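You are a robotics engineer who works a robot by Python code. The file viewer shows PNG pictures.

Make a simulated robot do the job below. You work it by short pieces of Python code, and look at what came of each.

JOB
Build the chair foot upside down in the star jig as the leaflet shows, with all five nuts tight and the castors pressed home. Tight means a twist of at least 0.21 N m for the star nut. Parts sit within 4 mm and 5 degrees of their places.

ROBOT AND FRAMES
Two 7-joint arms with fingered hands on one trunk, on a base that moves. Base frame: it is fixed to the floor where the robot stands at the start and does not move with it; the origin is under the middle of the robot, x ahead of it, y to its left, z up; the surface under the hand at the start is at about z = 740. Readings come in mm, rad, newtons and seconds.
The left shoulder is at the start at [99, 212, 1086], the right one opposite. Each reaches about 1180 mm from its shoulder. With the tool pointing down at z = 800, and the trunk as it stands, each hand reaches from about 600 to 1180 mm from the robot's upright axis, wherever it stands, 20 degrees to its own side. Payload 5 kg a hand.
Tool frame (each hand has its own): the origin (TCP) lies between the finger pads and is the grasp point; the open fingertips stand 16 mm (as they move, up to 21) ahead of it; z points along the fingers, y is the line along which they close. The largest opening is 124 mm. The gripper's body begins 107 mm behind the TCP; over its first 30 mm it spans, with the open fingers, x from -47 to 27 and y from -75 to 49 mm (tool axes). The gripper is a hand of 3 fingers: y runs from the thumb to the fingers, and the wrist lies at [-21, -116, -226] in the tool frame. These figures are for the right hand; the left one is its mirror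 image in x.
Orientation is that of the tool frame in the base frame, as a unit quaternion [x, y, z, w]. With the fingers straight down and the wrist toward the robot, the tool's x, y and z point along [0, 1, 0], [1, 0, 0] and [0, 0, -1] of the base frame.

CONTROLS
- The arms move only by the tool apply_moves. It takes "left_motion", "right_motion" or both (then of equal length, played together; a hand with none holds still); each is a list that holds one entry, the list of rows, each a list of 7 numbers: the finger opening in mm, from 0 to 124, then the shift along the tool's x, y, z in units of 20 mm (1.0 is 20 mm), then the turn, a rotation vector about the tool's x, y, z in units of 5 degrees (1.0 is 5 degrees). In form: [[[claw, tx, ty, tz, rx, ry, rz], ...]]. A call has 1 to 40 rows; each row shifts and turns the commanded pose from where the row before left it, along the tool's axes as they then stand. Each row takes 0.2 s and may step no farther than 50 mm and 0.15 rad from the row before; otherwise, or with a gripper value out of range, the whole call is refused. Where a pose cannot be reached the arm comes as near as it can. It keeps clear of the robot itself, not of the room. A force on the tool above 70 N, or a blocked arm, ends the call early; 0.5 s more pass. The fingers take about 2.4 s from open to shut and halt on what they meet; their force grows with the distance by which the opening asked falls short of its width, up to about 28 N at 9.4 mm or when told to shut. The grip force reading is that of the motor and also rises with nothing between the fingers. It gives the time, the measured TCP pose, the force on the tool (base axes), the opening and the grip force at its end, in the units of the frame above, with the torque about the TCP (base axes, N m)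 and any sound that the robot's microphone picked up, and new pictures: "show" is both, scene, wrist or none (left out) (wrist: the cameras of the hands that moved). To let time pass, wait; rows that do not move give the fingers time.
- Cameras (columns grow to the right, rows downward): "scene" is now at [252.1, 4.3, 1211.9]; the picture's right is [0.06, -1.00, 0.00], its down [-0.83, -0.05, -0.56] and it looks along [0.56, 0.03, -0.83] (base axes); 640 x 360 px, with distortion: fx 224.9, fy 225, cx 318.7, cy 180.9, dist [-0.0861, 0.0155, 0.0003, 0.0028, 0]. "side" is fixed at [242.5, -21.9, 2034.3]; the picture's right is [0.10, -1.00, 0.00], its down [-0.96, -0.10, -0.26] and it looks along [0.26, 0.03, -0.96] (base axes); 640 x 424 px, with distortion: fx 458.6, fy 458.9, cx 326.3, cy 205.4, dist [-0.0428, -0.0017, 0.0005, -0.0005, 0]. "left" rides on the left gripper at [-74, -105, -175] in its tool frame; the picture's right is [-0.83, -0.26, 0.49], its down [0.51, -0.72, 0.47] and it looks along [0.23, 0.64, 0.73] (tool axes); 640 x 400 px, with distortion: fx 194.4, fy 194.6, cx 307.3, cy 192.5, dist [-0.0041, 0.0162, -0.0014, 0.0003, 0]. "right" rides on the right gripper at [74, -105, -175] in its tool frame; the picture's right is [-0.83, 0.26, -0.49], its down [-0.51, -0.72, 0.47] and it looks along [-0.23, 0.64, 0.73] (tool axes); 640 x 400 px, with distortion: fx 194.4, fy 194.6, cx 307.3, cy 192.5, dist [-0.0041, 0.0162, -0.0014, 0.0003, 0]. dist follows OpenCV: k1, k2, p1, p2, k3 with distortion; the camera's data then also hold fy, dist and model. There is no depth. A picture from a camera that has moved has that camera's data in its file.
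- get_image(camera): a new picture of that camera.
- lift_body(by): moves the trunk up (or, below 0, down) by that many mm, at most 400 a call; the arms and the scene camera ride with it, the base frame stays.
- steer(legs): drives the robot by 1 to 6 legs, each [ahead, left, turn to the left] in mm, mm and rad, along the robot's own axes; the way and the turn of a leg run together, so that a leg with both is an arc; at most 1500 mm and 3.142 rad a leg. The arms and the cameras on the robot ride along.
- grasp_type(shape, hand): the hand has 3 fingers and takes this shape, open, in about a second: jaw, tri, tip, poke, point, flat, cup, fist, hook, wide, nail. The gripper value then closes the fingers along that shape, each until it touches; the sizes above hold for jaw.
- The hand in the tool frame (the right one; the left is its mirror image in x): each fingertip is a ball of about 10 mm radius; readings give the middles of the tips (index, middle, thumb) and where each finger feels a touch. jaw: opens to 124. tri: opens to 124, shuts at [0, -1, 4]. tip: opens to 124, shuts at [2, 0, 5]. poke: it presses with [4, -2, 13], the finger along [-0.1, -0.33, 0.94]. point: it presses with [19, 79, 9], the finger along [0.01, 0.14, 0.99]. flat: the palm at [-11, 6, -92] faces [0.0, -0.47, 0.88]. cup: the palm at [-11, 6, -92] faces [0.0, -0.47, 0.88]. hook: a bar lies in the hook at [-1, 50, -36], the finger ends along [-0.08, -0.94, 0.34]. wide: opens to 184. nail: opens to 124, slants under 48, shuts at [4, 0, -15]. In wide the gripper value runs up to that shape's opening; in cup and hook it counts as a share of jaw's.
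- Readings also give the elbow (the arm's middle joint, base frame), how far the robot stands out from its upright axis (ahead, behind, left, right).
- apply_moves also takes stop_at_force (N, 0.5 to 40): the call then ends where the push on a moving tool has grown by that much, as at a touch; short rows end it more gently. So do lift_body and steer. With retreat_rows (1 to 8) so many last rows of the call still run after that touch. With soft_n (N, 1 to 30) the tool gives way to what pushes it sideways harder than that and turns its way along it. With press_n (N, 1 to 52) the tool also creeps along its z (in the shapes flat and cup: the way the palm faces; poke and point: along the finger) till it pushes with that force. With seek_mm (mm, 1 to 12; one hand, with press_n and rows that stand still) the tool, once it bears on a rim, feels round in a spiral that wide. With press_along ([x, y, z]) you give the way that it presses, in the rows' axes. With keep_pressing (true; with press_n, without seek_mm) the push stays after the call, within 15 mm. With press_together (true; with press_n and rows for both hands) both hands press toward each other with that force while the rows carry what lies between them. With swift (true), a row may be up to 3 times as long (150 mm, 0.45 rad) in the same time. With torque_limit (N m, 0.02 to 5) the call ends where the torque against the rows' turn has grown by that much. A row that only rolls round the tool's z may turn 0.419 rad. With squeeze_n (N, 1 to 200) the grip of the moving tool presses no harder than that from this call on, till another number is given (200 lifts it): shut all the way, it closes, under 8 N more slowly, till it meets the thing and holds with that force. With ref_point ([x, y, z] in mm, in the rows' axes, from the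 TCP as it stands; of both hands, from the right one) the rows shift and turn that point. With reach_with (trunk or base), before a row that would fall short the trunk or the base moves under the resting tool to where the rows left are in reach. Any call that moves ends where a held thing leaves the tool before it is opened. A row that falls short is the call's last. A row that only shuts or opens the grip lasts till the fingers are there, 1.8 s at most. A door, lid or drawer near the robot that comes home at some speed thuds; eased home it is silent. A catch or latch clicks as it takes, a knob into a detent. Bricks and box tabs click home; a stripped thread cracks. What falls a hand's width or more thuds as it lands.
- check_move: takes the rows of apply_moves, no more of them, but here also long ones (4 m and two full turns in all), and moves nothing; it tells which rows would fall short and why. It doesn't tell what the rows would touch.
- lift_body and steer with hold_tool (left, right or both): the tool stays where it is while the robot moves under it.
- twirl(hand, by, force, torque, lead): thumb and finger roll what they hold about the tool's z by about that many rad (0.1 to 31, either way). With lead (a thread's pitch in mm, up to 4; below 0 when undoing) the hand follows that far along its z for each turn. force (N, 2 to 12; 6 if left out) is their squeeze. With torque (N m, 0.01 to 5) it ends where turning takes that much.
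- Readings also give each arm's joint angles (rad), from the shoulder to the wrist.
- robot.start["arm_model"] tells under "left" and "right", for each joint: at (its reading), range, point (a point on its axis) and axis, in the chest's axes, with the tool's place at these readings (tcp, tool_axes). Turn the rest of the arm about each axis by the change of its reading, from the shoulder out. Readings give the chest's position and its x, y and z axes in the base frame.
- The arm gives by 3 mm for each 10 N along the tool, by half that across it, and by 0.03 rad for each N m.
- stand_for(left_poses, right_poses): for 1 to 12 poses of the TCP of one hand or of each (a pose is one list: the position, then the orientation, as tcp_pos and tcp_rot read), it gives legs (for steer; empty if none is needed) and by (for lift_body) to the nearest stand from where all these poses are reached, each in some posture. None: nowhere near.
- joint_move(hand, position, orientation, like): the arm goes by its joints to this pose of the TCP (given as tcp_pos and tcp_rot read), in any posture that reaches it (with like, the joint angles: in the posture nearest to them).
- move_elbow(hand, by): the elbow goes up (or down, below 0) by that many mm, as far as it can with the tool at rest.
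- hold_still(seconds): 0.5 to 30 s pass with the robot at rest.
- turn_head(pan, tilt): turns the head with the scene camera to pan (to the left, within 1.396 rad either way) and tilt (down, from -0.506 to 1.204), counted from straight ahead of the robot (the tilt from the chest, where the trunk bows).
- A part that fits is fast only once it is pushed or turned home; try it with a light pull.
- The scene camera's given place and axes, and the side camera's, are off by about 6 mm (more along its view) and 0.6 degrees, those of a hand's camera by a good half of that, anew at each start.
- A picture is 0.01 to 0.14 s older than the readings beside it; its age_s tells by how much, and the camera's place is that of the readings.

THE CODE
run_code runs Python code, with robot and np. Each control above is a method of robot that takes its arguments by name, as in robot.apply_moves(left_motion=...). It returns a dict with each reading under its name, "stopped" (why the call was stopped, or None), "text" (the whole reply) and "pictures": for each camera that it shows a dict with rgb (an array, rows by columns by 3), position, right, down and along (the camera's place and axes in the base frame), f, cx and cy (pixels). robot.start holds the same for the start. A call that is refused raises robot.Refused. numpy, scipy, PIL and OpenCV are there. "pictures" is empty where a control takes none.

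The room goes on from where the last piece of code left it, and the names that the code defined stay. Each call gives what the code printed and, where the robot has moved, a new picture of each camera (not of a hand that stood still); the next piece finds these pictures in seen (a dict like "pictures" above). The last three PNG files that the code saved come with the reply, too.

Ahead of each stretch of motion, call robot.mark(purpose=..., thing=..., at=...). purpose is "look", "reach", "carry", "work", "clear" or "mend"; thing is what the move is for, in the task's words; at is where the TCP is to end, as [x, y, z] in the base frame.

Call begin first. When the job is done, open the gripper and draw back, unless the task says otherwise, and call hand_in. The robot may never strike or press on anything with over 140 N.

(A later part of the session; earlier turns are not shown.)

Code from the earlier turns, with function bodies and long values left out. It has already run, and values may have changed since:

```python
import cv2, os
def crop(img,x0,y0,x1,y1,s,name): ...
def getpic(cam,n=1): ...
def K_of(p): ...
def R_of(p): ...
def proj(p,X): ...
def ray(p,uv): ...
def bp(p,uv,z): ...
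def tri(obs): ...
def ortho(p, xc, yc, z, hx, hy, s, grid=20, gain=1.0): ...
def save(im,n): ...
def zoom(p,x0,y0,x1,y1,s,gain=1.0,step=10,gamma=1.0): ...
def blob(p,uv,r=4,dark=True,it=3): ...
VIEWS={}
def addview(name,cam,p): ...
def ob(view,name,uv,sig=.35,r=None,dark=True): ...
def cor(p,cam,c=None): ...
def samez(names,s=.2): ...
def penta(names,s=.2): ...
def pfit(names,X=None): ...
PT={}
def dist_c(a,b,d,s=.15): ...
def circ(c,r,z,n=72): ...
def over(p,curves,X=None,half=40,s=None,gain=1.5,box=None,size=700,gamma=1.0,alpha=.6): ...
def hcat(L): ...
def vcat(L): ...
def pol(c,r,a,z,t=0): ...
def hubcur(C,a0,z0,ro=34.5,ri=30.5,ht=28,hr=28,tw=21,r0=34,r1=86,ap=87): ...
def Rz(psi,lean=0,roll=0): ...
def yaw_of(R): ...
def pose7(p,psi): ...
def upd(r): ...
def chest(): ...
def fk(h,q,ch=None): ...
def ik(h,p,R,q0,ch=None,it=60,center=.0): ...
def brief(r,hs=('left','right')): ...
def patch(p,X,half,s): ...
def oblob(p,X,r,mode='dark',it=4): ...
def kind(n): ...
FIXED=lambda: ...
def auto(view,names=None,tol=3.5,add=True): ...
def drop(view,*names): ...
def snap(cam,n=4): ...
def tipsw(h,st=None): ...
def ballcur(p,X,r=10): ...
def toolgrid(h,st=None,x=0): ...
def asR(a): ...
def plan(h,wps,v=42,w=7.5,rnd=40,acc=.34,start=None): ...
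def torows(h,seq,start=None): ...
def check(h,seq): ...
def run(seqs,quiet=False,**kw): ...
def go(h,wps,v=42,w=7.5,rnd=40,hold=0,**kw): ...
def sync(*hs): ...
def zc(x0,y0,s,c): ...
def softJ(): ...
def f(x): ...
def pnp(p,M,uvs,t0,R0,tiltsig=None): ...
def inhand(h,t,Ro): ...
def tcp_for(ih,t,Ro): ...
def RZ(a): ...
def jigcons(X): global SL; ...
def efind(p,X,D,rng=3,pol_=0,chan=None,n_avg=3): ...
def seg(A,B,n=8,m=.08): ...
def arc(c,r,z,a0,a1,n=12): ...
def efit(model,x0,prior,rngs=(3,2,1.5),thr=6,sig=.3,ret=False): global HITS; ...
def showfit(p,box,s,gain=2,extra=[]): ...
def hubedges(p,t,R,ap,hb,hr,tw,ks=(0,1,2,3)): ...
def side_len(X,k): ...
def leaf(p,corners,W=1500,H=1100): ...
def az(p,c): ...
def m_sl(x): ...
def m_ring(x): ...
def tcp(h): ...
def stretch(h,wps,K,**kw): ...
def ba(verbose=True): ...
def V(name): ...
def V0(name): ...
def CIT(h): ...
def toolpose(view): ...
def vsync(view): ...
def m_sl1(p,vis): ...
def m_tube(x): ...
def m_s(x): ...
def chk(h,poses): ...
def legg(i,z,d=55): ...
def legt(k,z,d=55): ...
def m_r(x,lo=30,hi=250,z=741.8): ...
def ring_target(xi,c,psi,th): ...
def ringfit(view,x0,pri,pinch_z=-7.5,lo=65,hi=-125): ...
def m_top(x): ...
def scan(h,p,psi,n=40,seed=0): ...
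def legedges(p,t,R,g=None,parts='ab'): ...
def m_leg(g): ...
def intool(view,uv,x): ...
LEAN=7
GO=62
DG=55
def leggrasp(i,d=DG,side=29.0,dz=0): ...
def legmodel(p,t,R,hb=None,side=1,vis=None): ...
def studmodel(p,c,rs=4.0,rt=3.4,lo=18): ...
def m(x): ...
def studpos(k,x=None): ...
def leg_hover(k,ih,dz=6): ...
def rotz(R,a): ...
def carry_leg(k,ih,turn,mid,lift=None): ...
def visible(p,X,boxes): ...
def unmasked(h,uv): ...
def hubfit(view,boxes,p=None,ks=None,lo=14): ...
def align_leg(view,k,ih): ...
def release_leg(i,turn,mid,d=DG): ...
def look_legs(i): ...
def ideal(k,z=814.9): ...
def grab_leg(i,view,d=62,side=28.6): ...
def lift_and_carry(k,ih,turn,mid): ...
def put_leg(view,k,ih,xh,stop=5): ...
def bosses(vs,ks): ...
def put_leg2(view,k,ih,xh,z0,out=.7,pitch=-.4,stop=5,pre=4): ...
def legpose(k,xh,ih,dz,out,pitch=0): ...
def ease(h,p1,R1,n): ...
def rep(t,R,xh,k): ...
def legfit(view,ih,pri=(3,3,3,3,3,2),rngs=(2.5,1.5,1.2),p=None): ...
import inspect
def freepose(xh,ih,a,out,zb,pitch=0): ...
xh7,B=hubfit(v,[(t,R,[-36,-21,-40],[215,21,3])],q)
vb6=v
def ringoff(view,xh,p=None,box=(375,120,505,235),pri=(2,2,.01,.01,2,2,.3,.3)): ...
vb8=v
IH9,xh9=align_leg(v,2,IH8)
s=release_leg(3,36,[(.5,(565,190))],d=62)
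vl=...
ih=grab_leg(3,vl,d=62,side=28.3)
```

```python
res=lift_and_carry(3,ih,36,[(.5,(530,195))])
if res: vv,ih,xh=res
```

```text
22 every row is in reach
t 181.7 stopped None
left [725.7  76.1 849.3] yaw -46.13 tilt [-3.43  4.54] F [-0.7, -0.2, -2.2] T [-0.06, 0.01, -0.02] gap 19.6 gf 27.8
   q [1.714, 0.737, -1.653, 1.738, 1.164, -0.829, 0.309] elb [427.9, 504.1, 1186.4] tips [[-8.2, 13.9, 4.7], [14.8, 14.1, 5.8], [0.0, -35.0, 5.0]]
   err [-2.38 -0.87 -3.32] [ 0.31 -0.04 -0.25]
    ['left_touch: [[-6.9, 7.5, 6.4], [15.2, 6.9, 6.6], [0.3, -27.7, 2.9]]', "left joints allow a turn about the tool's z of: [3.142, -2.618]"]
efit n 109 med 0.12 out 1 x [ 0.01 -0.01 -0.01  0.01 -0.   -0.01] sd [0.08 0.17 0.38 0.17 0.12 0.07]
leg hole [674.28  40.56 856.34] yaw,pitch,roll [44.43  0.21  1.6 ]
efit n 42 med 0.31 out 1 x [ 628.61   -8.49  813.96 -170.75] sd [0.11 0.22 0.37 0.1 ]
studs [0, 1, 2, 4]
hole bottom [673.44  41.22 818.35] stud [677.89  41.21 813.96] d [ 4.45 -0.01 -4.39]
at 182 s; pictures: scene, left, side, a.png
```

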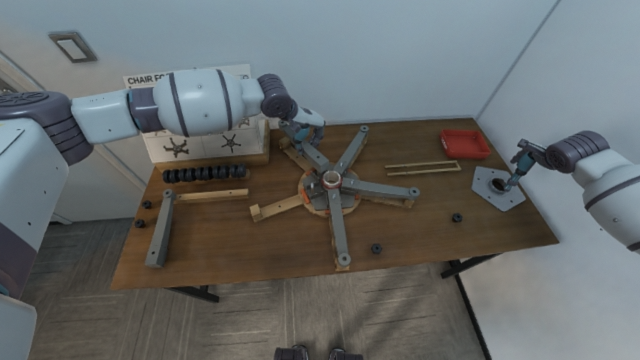

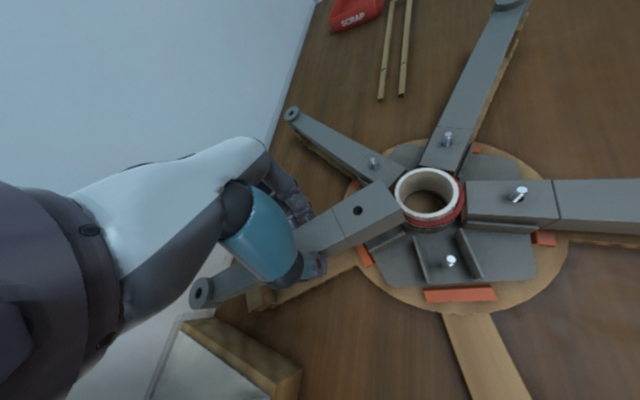

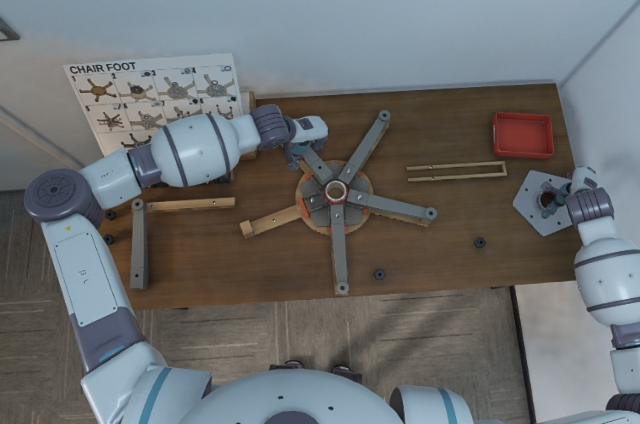

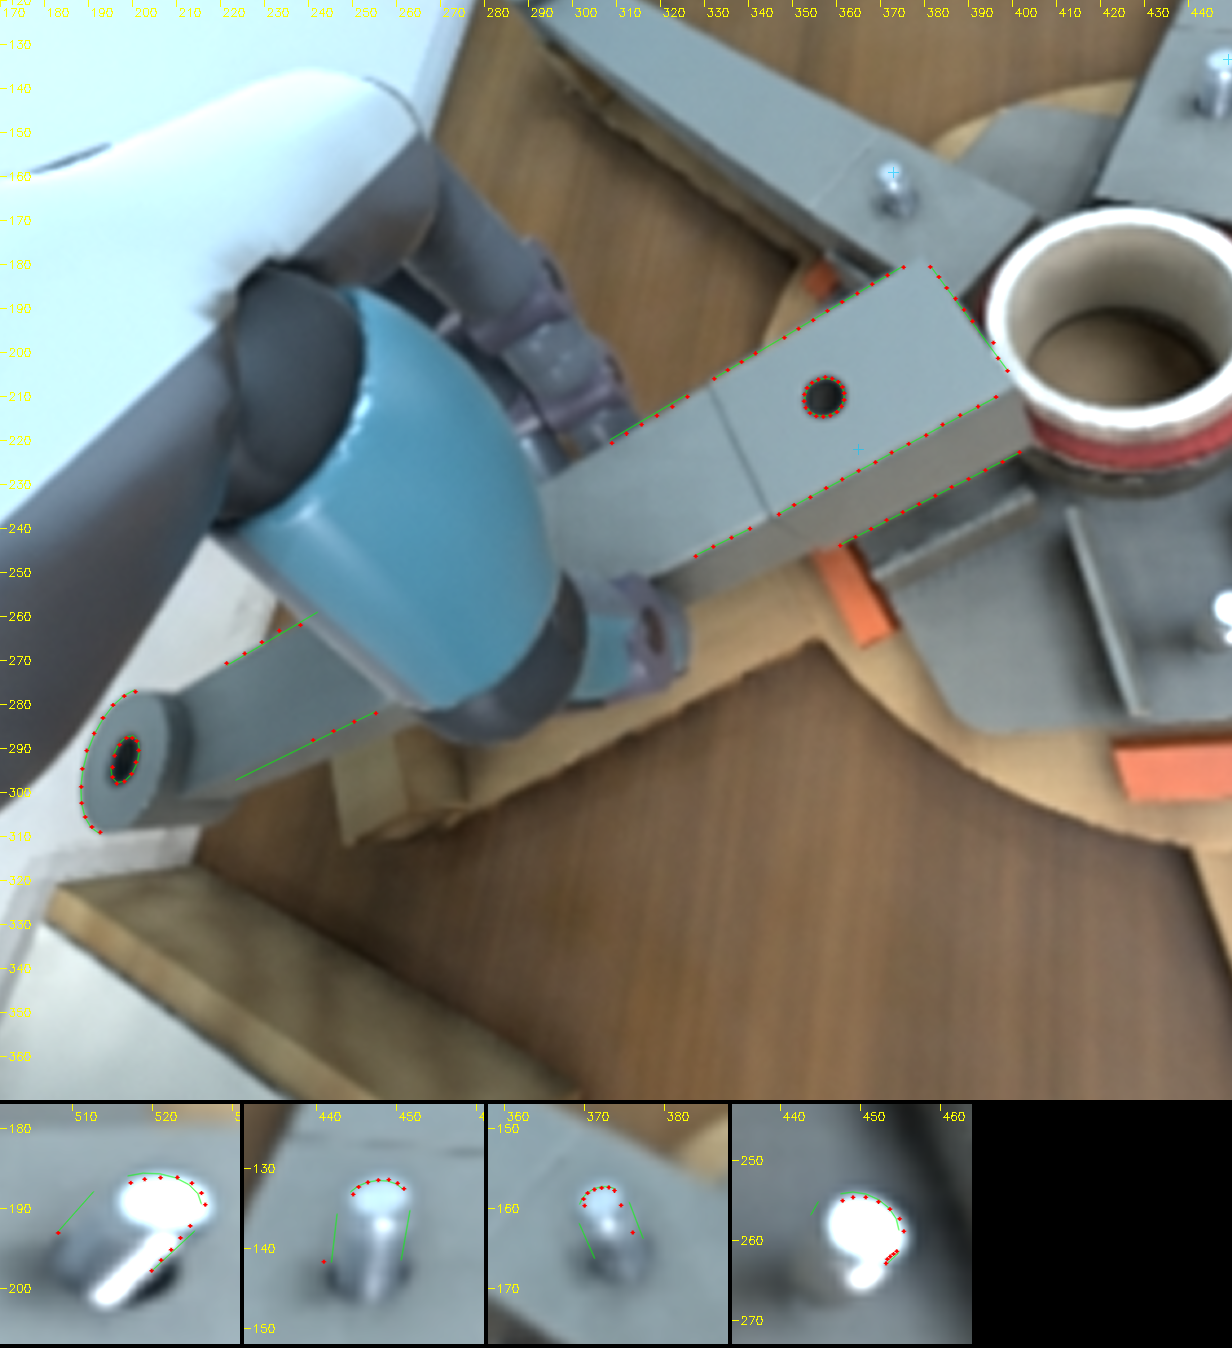

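```python
p=V(vv)
def topfit(p,x0,ks,rt=3.45):
    m=lambda x:[(p,*arc(studpos(k,x),rt+x[4],x[2],0,330,12),dict(n_avg=1)) for k in ks]
    x=efit(m,np.r_[x0[:4],0],[3,3,1.5,.5,.5],(1.8,1.2,1),thr=8)
    T=[showfit(p,tuple(np.r_[proj(p,studpos(k,x)-[0,0,5])-13,proj(p,studpos(k,x)-[0,0,5])+13].astype(int)),10,1.0) for k in ks]
    return x,hcat(T)
x2,B=topfit(p,xh,[0,1,2,4]); print(studpos(3,x2[:4]),studpos(3,xh))
x,im=ringoff(vv,x2[:4],p,box=(375,150,485,245),pri=(2,2,.5,.7,2,2,.3,.7)); save(vcat([B,im]),'a.png')
for vw,xx,ks in[(vb8,xh9,[0,1,3,4]),(vb6,xh7,[0,1,2,3,4])]:
    x3,_=topfit(V(vw),xx,ks); print(x3[:4]-xx)
```

```text
efit n 47 med 0.11 out 0 x [ 628.1    -8.09  815.18 -170.86   -0.58] sd [0.07 0.14 0.27 0.07 0.05]
[677.47459083  41.53022485 815.17755406] [677.89337287  41.2142162  813.9568541 ]
efit n 60 med 0.14 out 0 x [-0.85 -1.21 -0.43 -0.06 -0.38 -0.21 -0.25  0.05] sd [0.24 0.35 0.25 0.69 0.1  0.31 0.1  0.68]
efit n 47 med 0.15 out 0 x [ 629.41   -9.43  813.77 -171.1    -0.46] sd [0.12 0.07 0.24 0.06 0.05]
[-0.77532406 -0.2303817  -0.32872644 -0.196652  ]
efit n 57 med 0.21 out 1 x [ 628.08   -8.25  815.29 -170.89   -0.36] sd [0.07 0.08 0.16 0.05 0.04]
[-0.05924807 -0.14732048  0.37336338  0.04161071]
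at 182 s; pictures: a.png
```

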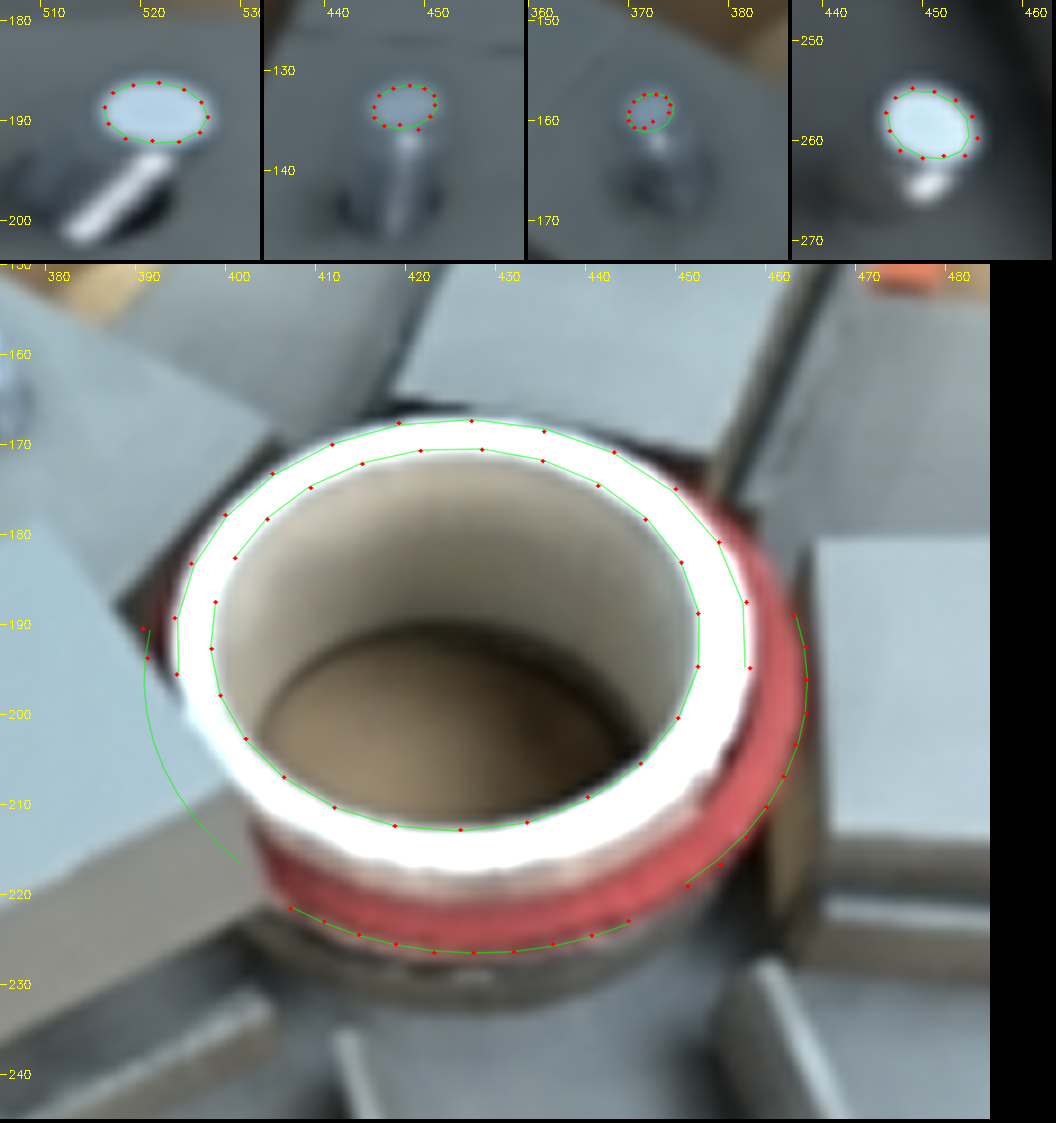

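```python
xh=.7*x2[:4]+.3*xh
robot.mark(purpose='carry',thing='leg',at=legpose(3,xh,ih,-57,0.2)[0].tolist())
z=put_leg2(vv,3,ih,xh,3.2,out=.2,pitch=0,stop=4,pre=4)
```

```text
vsync [ 0.5 -0.3 -0.1] [-0.02 -0.07  0.09]
t 187.5 stopped stopped in row 26 (left hand): the force on the tool changed by as much as was asked; the commanded pose now lies on the row's line, as far along as the tool got
left [728.6  77.2 790.9] yaw -45.00 tilt [-1.96  3.53] F [0.1, 0.5, -2.9] T [0.0, -0.03, -0.06] gap 19.1 gf 27.9
   q [1.641, 0.721, -1.677, 1.686, 1.063, -0.735, 0.347] elb [421.4, 497.7, 1160.3] tips [[-7.6, 13.1, 4.0], [15.8, 13.2, 5.5], [-0.6, -35.9, 4.0]]
   err [-0.35 -0.73  5.73] [ 0.05 -0.21 -0.31]
    ['left_touch: [[-7.5, 7.0, 4.9], [16.3, 6.2, 5.8], [-0.2, -28.9, 2.6]]', "left joints allow a turn about the tool's z of: [2.967, -2.793]", "stopped in row 26 (left hand): the force on the tool changed by as much as was asked; the commanded pose now lies on the row's line, as far along as the tool got"]
root top z by reading 797.3
at 188 s; pictures: scene, left, side, a.png
```

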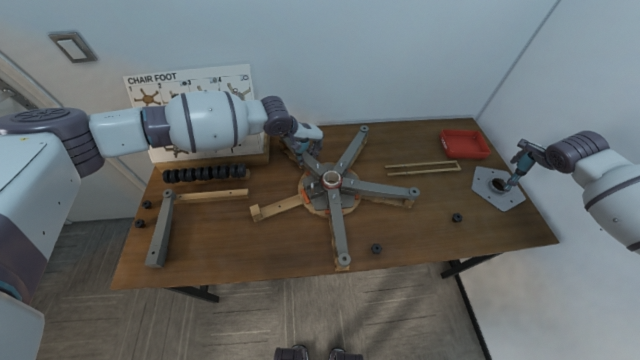

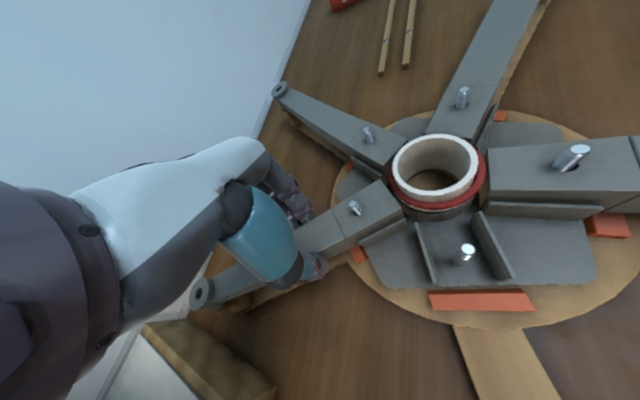

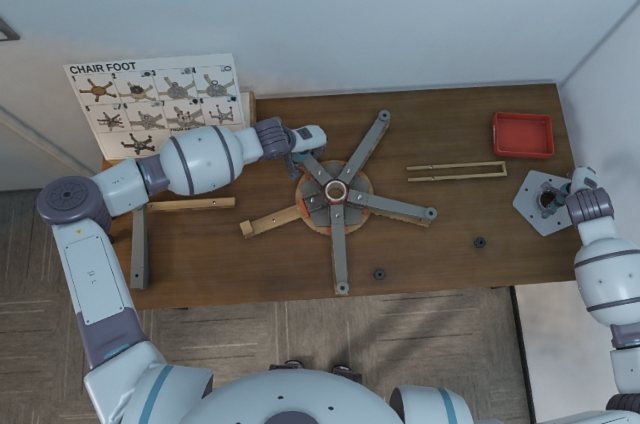

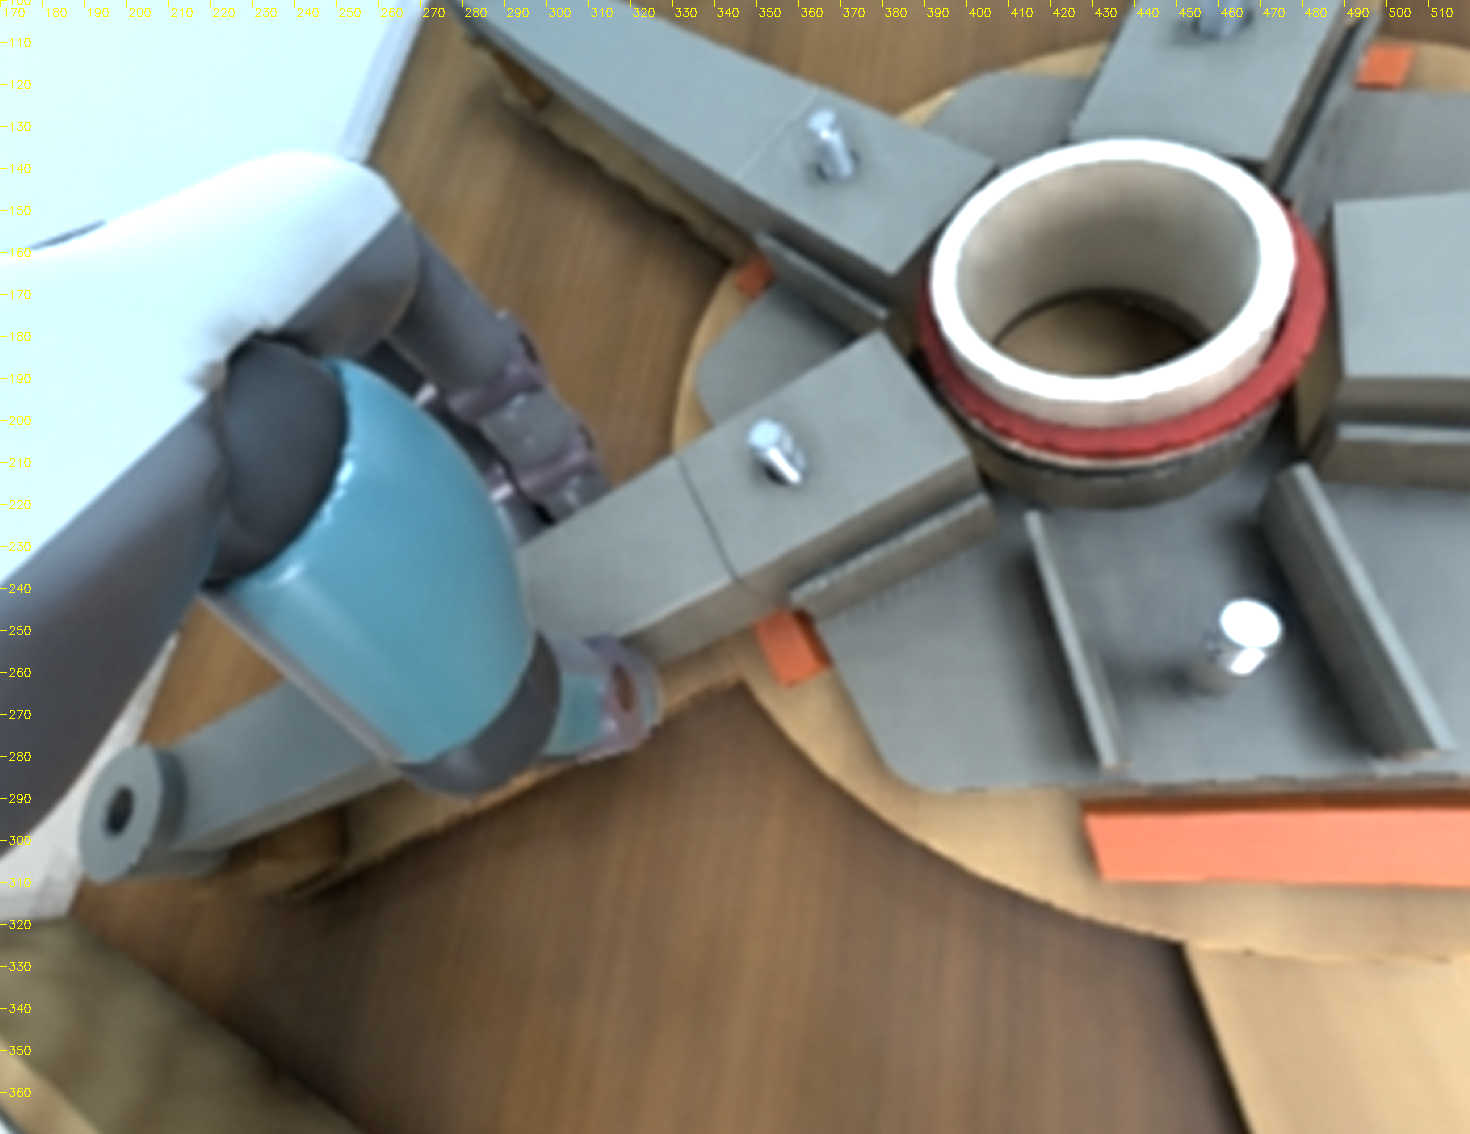

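```python
s=release_leg(4,-36,[(.5,(545,265))],d=62)
if s is None:
    vl,vs=look_legs(4); bosses(vs,[0,1,2,3]); vcast=[vl]; vside=vs
```

```text
open 57.6 [0.3, 0.0, -1.2] [[-8.7, 37.7, 5.1], [15.4, 37.5, 5.6], [0.1, -41.2, 3.7]]
21 every row is in reach
t 194.1 stopped None
left [401.4 511.1 806.7] yaw -80.13 tilt [-1.38  6.65] F [-0.1, 0.2, 0.3] T [-0.01, 0.01, -0.01] gap 61.6 gf 0.0
   q [1.529, 1.672, -1.714, 1.955, 2.002, -0.846, -1.449] elb [48.1, 691.8, 1283.3] tips [[-9.2, 40.9, 5.1], [16.3, 39.9, 4.1], [-0.4, -41.6, 4.2]]
   err [-1.55 -0.4   3.43] [-0.23  0.18  0.43]
    ["left joints allow a turn about the tool's z of: [2.443, -0.698]"]
boss 0 off [-0.  -0.9] 11.2
boss 1 off [ 0.9 -2.7] 10.5
boss 2 off [ 2.6 -2. ] 9.8
boss 3 off [ 1.9 -0.1] 10.2
at 194 s; pictures: scene, left, side, a.png
```

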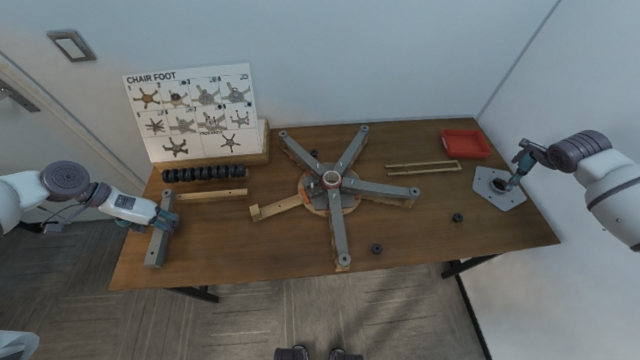

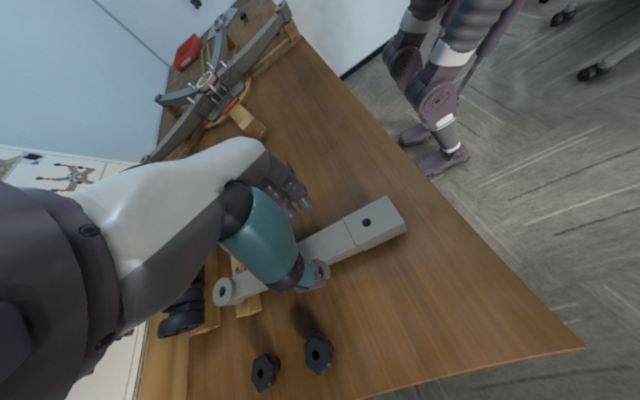

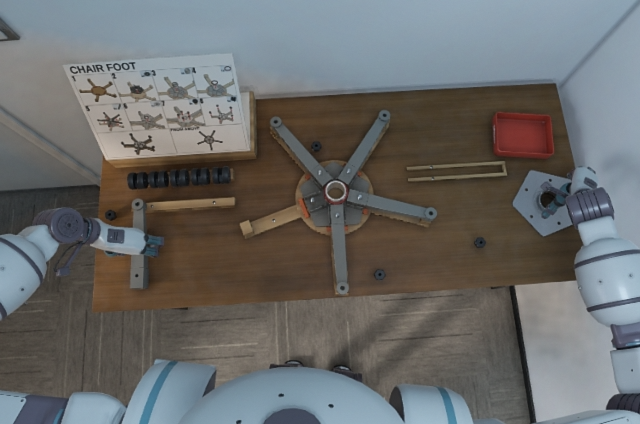

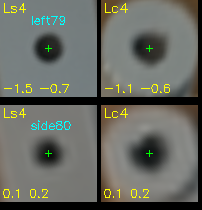

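```python
ih=grab_leg(4,vl,d=62,side=28.3); vg4=[k for k in VIEWS if k.startswith('left')][-1]; print(vg4)
```

```text
[338.3 512.6 778. ] 9.44
vsync [-0.7  0.1  0.5] [ 0.06  0.05 -0.07]
t 196.2 stopped None
left [402.6 509.7 768.2] yaw -80.69 tilt [-1.16  7.25] F [-0.5, 0.1, 0.6] T [0.01, -0.01, 0.02] gap 61.6 gf 0.0
   q [1.484, 1.621, -1.74, 1.915, 1.997, -0.782, -1.478] elb [67.7, 691.1, 1271.0] tips [[-9.2, 40.9, 5.1], [16.3, 39.9, 4.1], [-0.4, -41.6, 4.2]]
   err [ 0.98  0.04 -1.52] [ 0.36  0.03 -0.13]
    ["left joints allow a turn about the tool's z of: [2.618, -0.524]"]
t 198.8 stopped None
left [402.4 510.1 768.7] yaw -80.69 tilt [-1.16  7.25] F [-0.4, 0.7, 1.1] T [-0.05, 0.04, -0.02] gap 22.5 gf 28.2
   q [1.484, 1.621, -1.74, 1.915, 1.998, -0.782, -1.48] elb [66.4, 691.1, 1273.0] tips [[-7.9, 13.2, 4.7], [15.1, 12.8, 4.4], [0.2, -35.8, 4.0]]
   err [ 0.78  0.44 -1.02] [ 0.36  0.03 -0.13]
    ['left_touch: [[-8.7, 7.5, 4.8], [15.0, 6.5, 5.6], [-0.4, -28.0, 2.5]]', "left joints allow a turn about the tool's z of: [2.443, -0.524]"]
efit n 115 med 0.11 out 1 x [-0.01 -0.02 -0.05  0.02 -0.02  0.01] sd [0.08 0.16 0.37 0.17 0.12 0.06]
leg hole [340.12 509.25 777.7 ] yaw,pitch,roll [10.15 -0.25  1.48]
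vsync [ 0.4 -1.1  0.5] [-0.11  0.09 -0.01]
left81
at 199 s; pictures: scene, left, side, b.png
```

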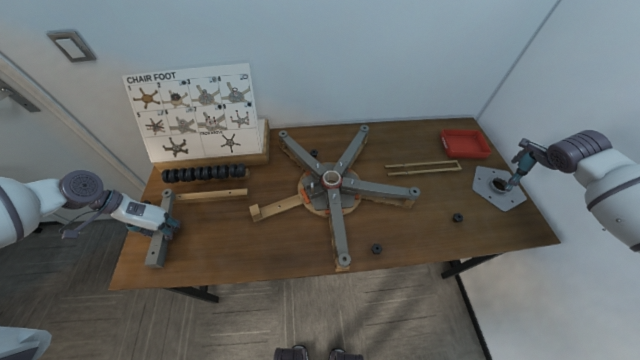

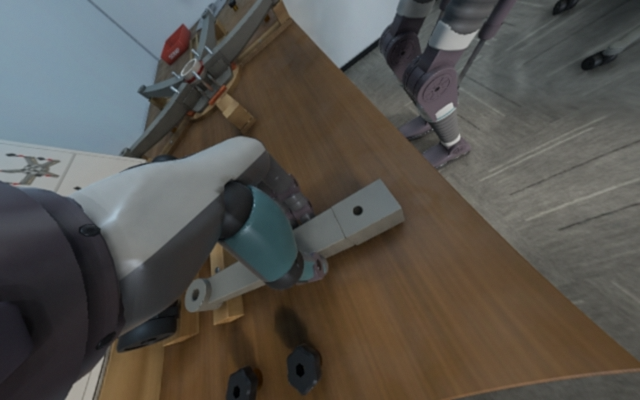

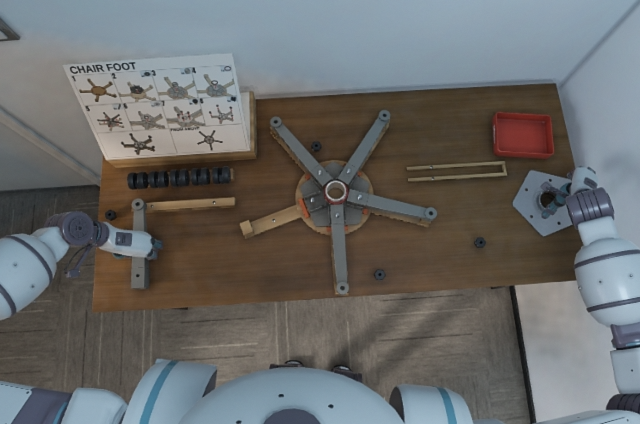

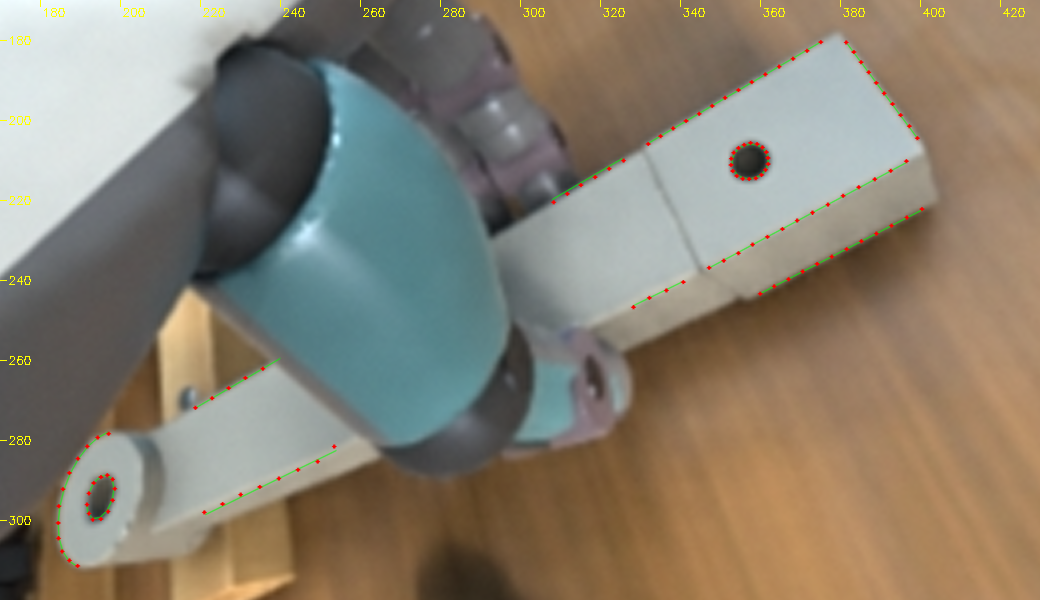

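```python
res=lift_and_carry(4,ih,108,[(.5,(485,305))])
if res:
    vv,ih,xh=res; p=V(vv); x2,B=topfit(p,xh,[0,1,2,3]); print(studpos(4,x2[:4]),studpos(4,xh))
    x,im=ringoff(vv,x2[:4],p,box=(375,150,485,245),pri=(2,2,.5,.7,2,2,.3,.7)); save(vcat([B,im]),'b.png')
```

```text
24 every row is in reach
t 203.9 stopped None
left [577.7 114.4 851. ] yaw 25.95 tilt [-4.96 -1.89] F [-0.7, -0.1, -3.3] T [-0.01, -0.06, -0.03] gap 17.6 gf 27.8
   q [1.468, 0.775, -1.489, 2.199, 0.588, -1.721, 1.824] elb [381.9, 517.5, 1109.0] tips [[-8.9, 12.3, 4.8], [15.0, 13.2, 6.8], [1.0, -35.1, 4.3]]
   err [ 0.17  0.41 -0.17] [-0.02 -0.23  0.14]
    ['left_touch: [[-9.2, 6.1, 5.7], [14.3, 5.8, 5.5], [0.0, -29.0, 3.3]]', "left joints allow a turn about the tool's z of: [4.712, -1.047]"]
efit n 109 med 0.16 out 1 x [-0.01 -0.01 -0.03 -0.   -0.01  0.  ] sd [0.09 0.17 0.4  0.18 0.13 0.07]
leg hole [593.6   53.38 858.2 ] yaw,pitch,roll [115.37  -0.55   0.9 ]
efit n 54 med 0.24 out 0 x [ 626.93   -7.9   815.21 -170.86] sd [0.11 0.09 0.24 0.07]
studs [0, 1, 2, 3]
hole bottom [592.9   53.45 820.21] stud [595.01  54.39 815.21] d [ 2.1   0.94 -5.  ]
efit n 47 med 0.20 out 2 x [ 626.8    -8.14  816.26 -170.83   -0.56] sd [0.13 0.09 0.28 0.07 0.06]
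[594.83499056  54.13651037 816.26192654] [595.0060948   54.39179172 815.20835906]
efit n 63 med 0.15 out 1 x [-0.52 -0.95 -0.64 -0.14 -0.59 -0.37 -0.3   0.03] sd [0.34 0.12 0.17 0.71 0.31 0.1  0.1  0.69]
at 204 s; pictures: scene, left, side, a.png, b.png
```

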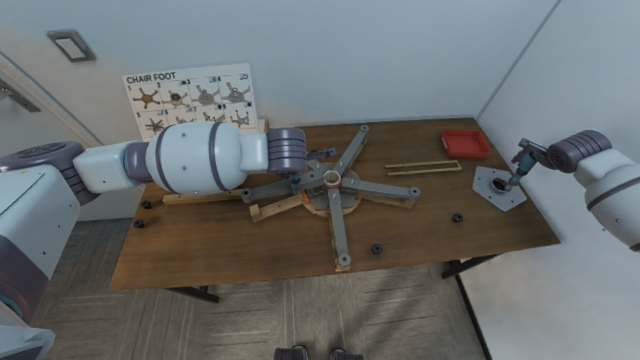

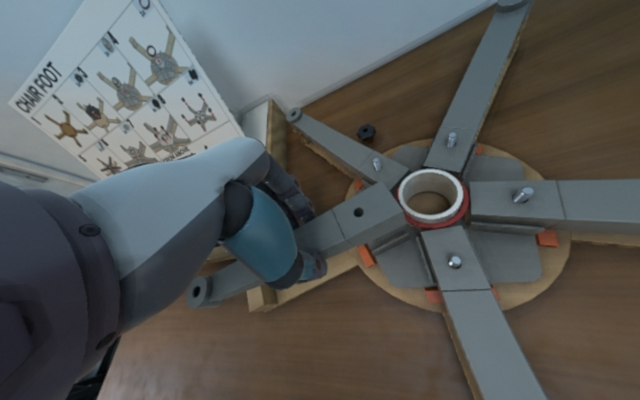

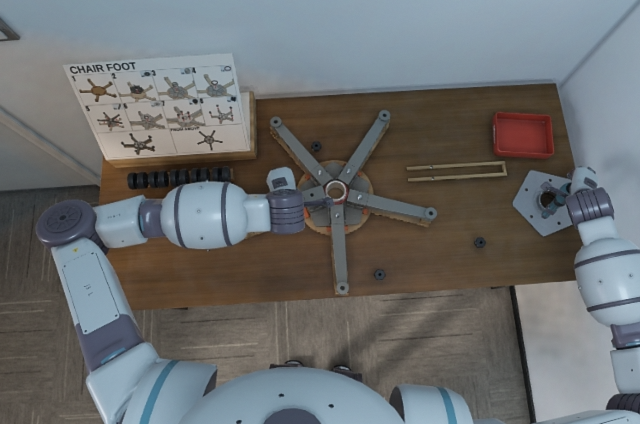

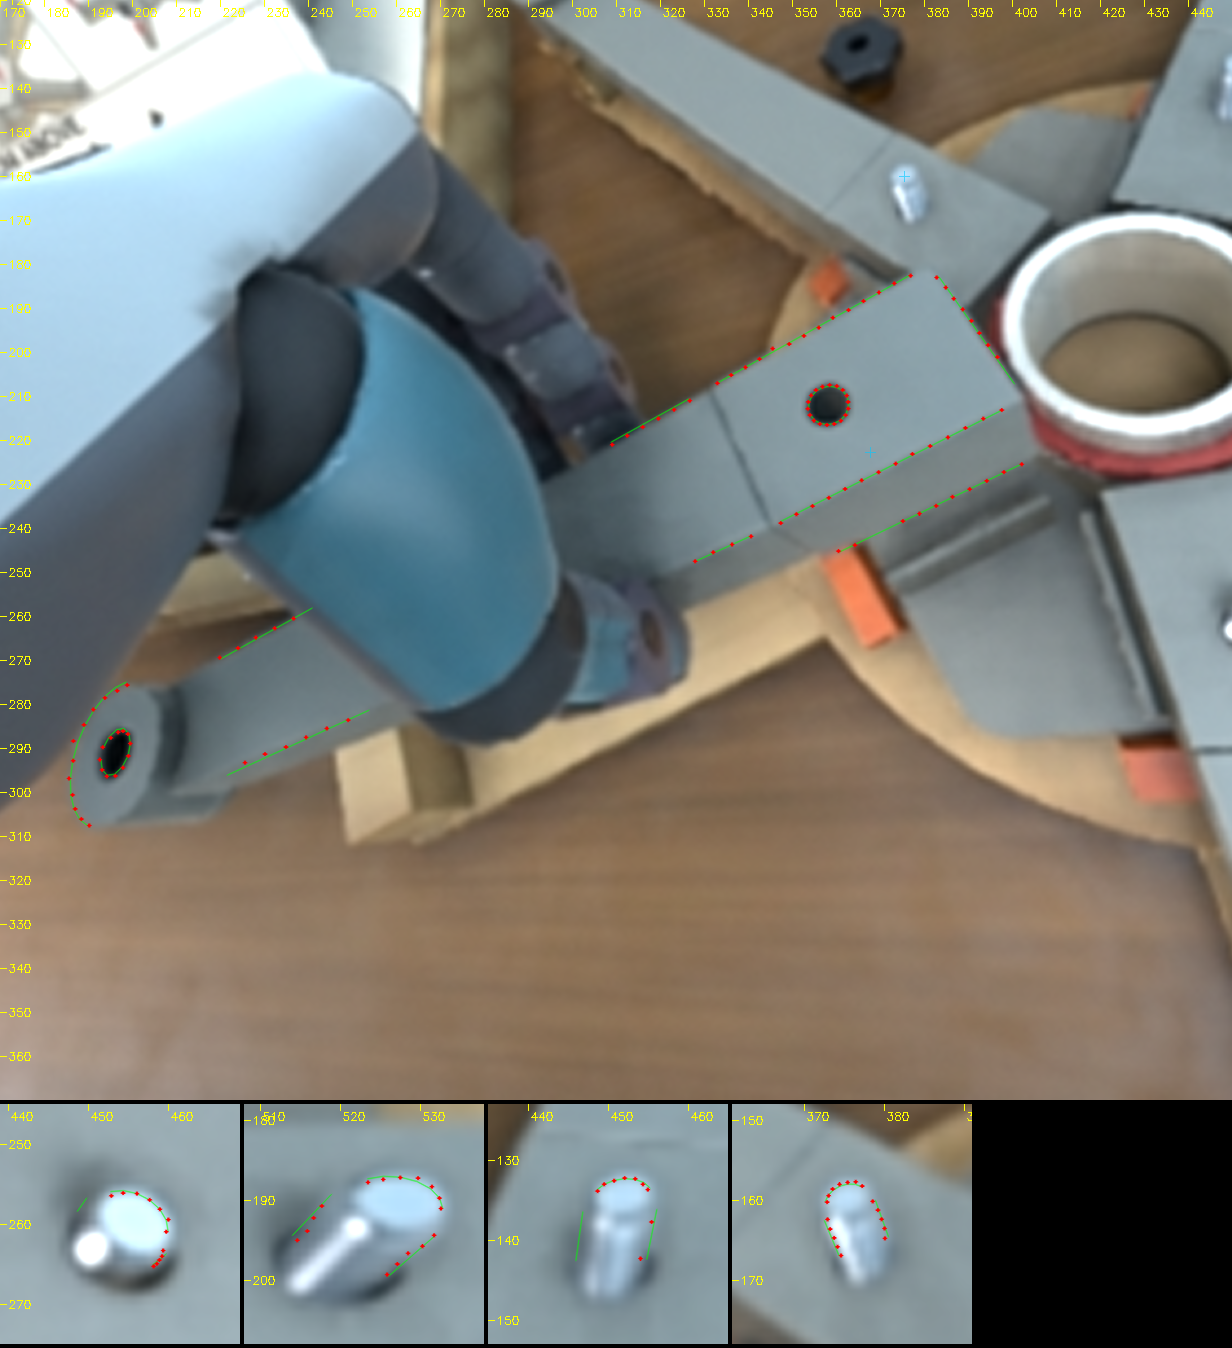

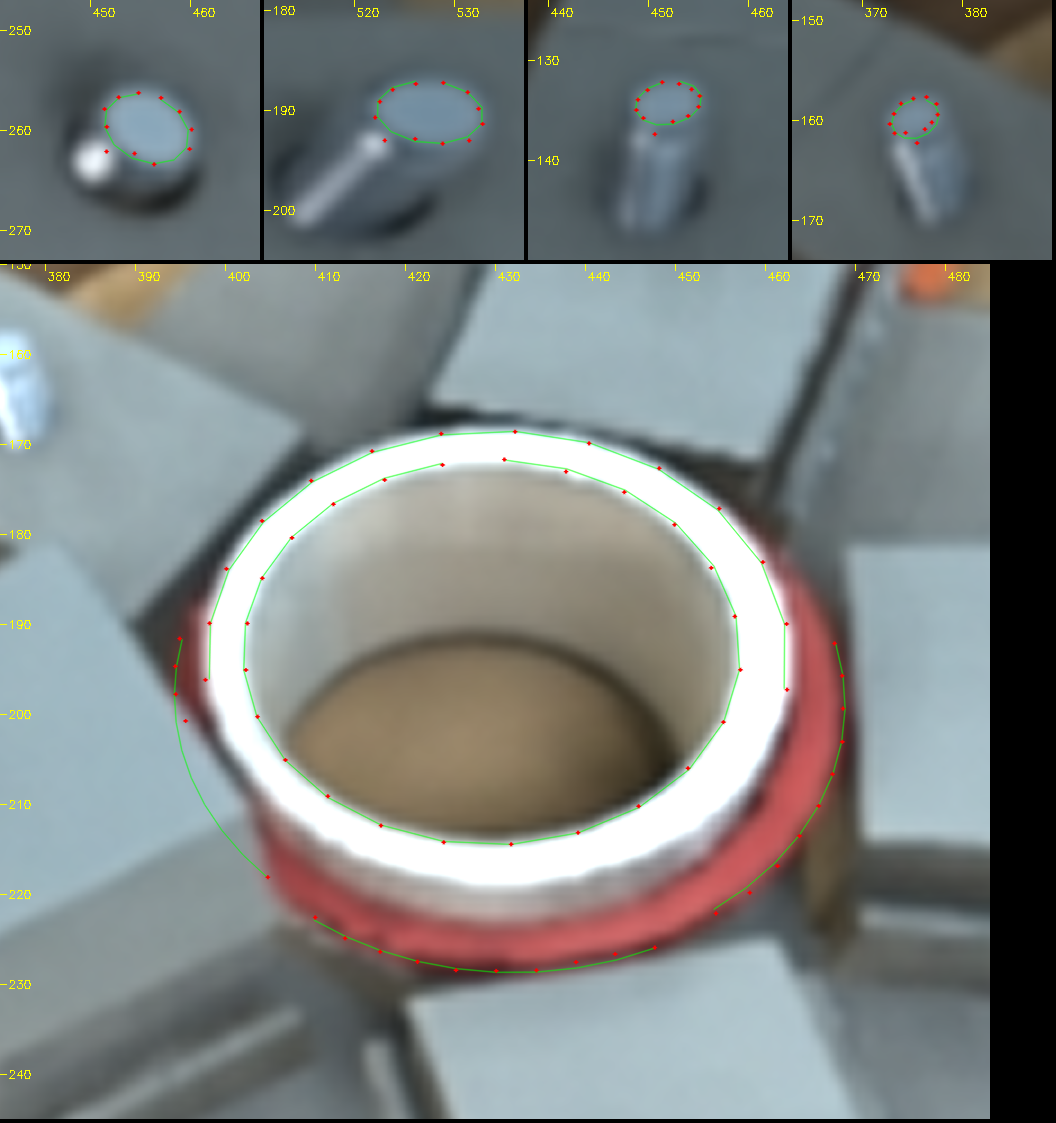

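```python
xh=.5*x2[:4]+.5*xh
robot.mark(purpose='carry',thing='leg',at=legpose(4,xh,ih,-57,0.3)[0].tolist())
z=put_leg2(vv,4,ih,xh,3.0,out=.3,pitch=0,stop=4,pre=3)
```

```text
vsync [0.1 0.  0.1] [0.11 0.08 0.04]
t 209.7 stopped stopped in row 26 (left hand): the force on the tool changed by as much as was asked; the commanded pose now lies on the row's line, as far along as the tool got
left [576.6 114.4 790.5] yaw 27.94 tilt [-4.01 -2.  ] F [0.6, -1.0, -1.9] T [0.01, -0.02, -0.01] gap 17.6 gf 27.8
   q [1.396, 0.756, -1.543, 2.135, 0.476, -1.665, 1.881] elb [375.3, 513.2, 1077.2] tips [[-8.9, 12.3, 4.8], [15.0, 13.2, 6.8], [-0.2, -36.2, 4.1]]
   err [-0.42 -0.55  5.27] [ 0.03  0.09 -0.04]
    ['left_touch: [[-8.8, 6.4, 4.6], [15.1, 7.1, 6.7], [0.8, -28.8, 3.3]]', "left joints allow a turn about the tool's z of: [1.571, -1.047]", "stopped in row 26 (left hand): the force on the tool changed by as much as was asked; the commanded pose now lies on the row's line, as far along as the tool got"]
root top z by reading 797.9
at 210 s; pictures: scene, left, side, a.png
```

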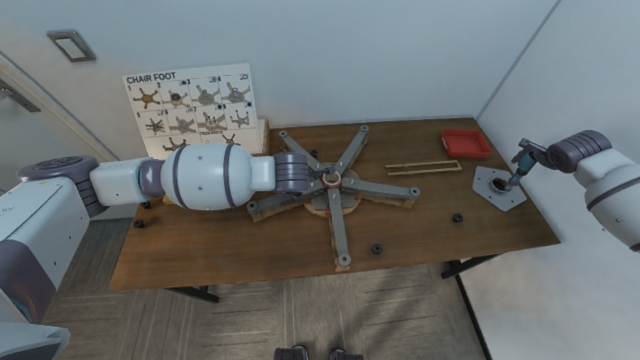

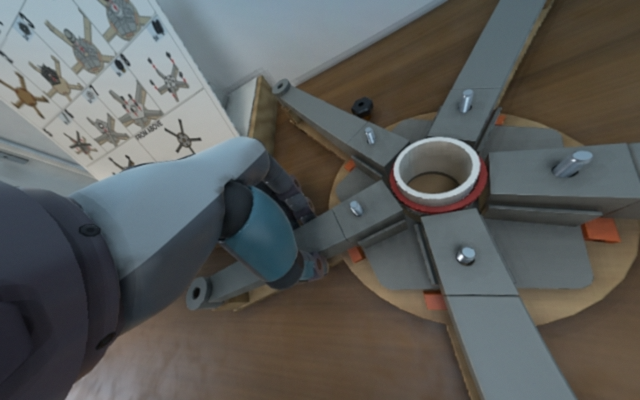

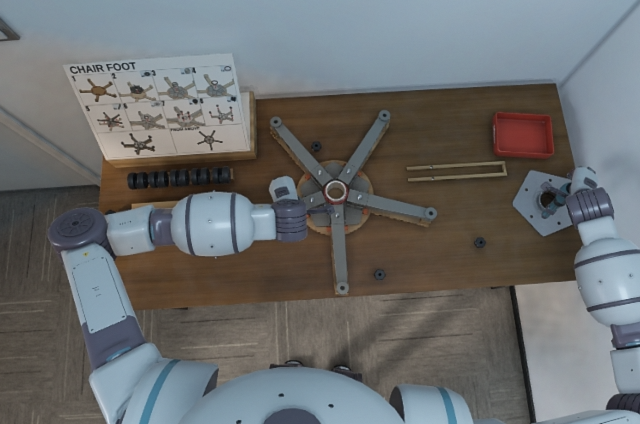

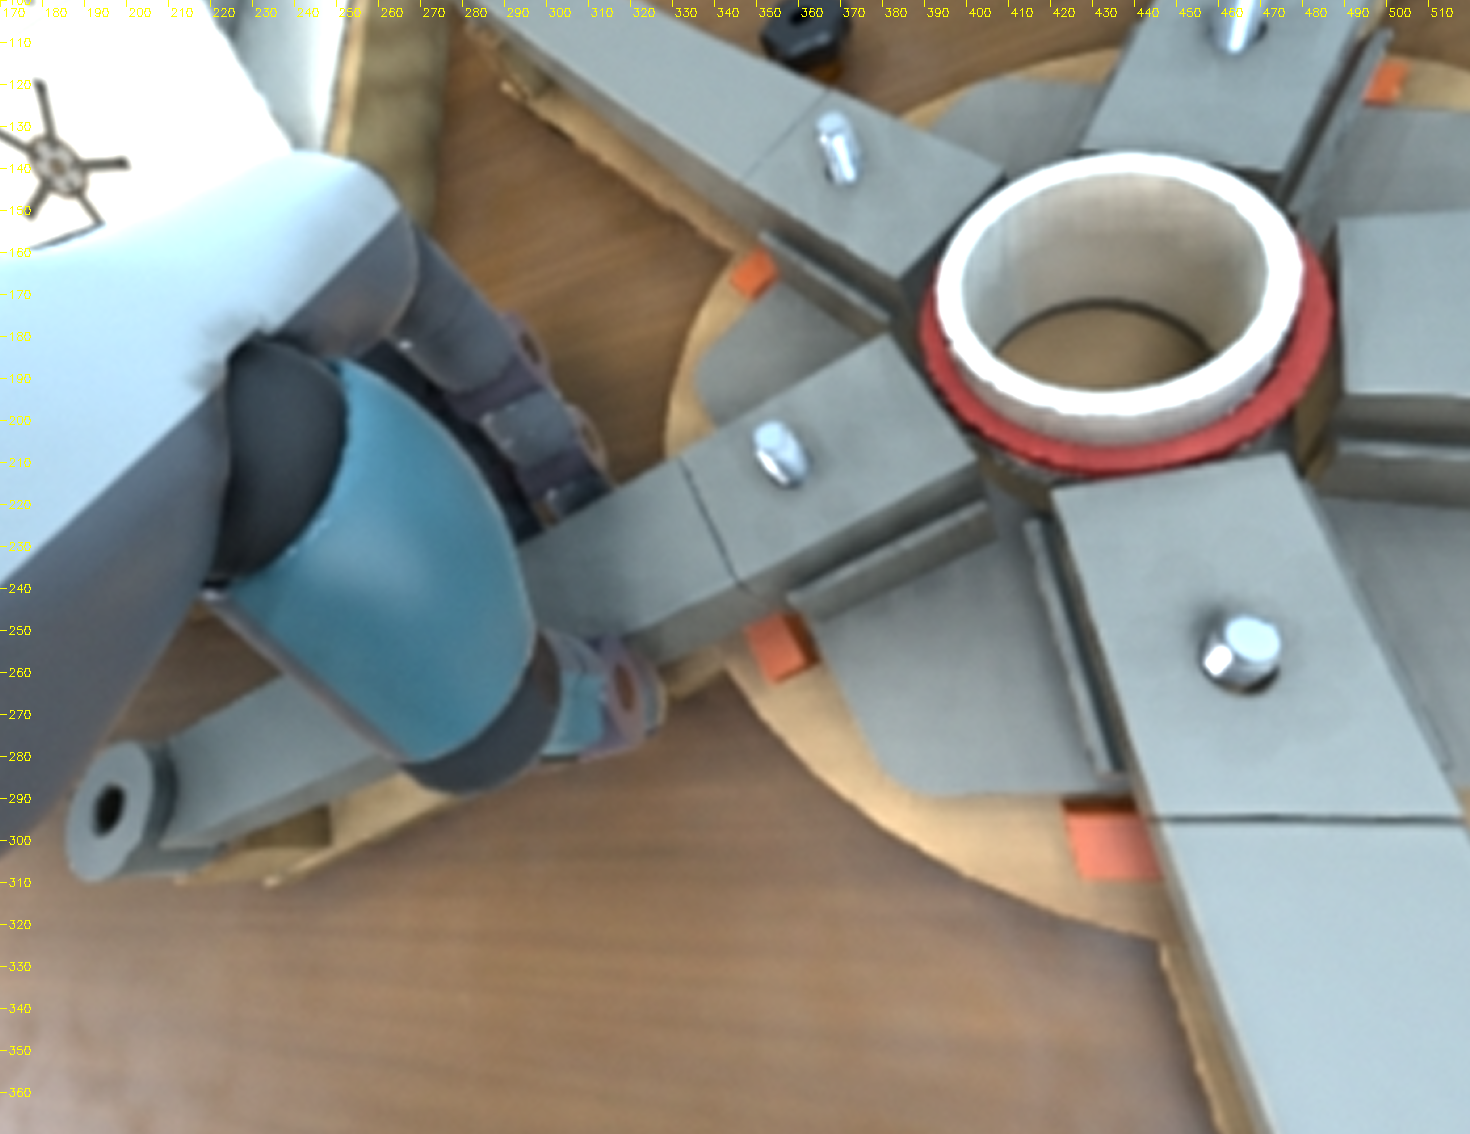

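```python
v=snap('left',10); p=V(v)
im=zoom(p,0,0,250,200,5.5,1.1,step=0); M=cv2.getRotationMatrix2D((700,550),-33,1); save(cv2.warpAffine(im,M,(1400,1100)),'a.png')
T=[]
for vw in ['left79','left81',vb6,vb8]:
    q=V(vw)
    for n in ['NA','NB','NC','ND']:
        u=proj(q,PT[n]-[0,0,8])
        if np.isfinite(u).all() and unmasked('left',u) and np.linalg.norm(q['position']-PT[n])<330: T.append(zoom(q,int(u[0])-32,int(u[1])-32,int(u[0])+32,int(u[1])+32,7,2.5,gamma=.8)); print(vw,n)
save(vcat([hcat(T[i:i+3]) for i in range(0,len(T),3)]),'b.png'); print({k:PT[k].round(1) for k in PT if k[0] in 'NP'})
```

```text
left79 NC
left79 ND
left81 NC
left81 ND
left70 NA
left72 NA
{'NA': array([776.1,  62.7, 765.8]), 'NB': array([ 412.3, -153.2,  765.8]), 'NC': array([433.3, 624.6, 765.8]), 'ND': array([505.5, 634.5, 765.8]), 'P0': array([ 747. , -648.3,  741.8]), 'P1': array([ 689.2, -706.9,  741.9]), 'P2': array([ 615.6, -670.1,  741.9]), 'P3': array([ 627.9, -588.7,  741.8]), 'P4': array([ 709.1, -575.2,  741.8]), 'NE': array([ 530.5, -432.2,  765.8])}
at 210 s; pictures: a.png, b.png
```

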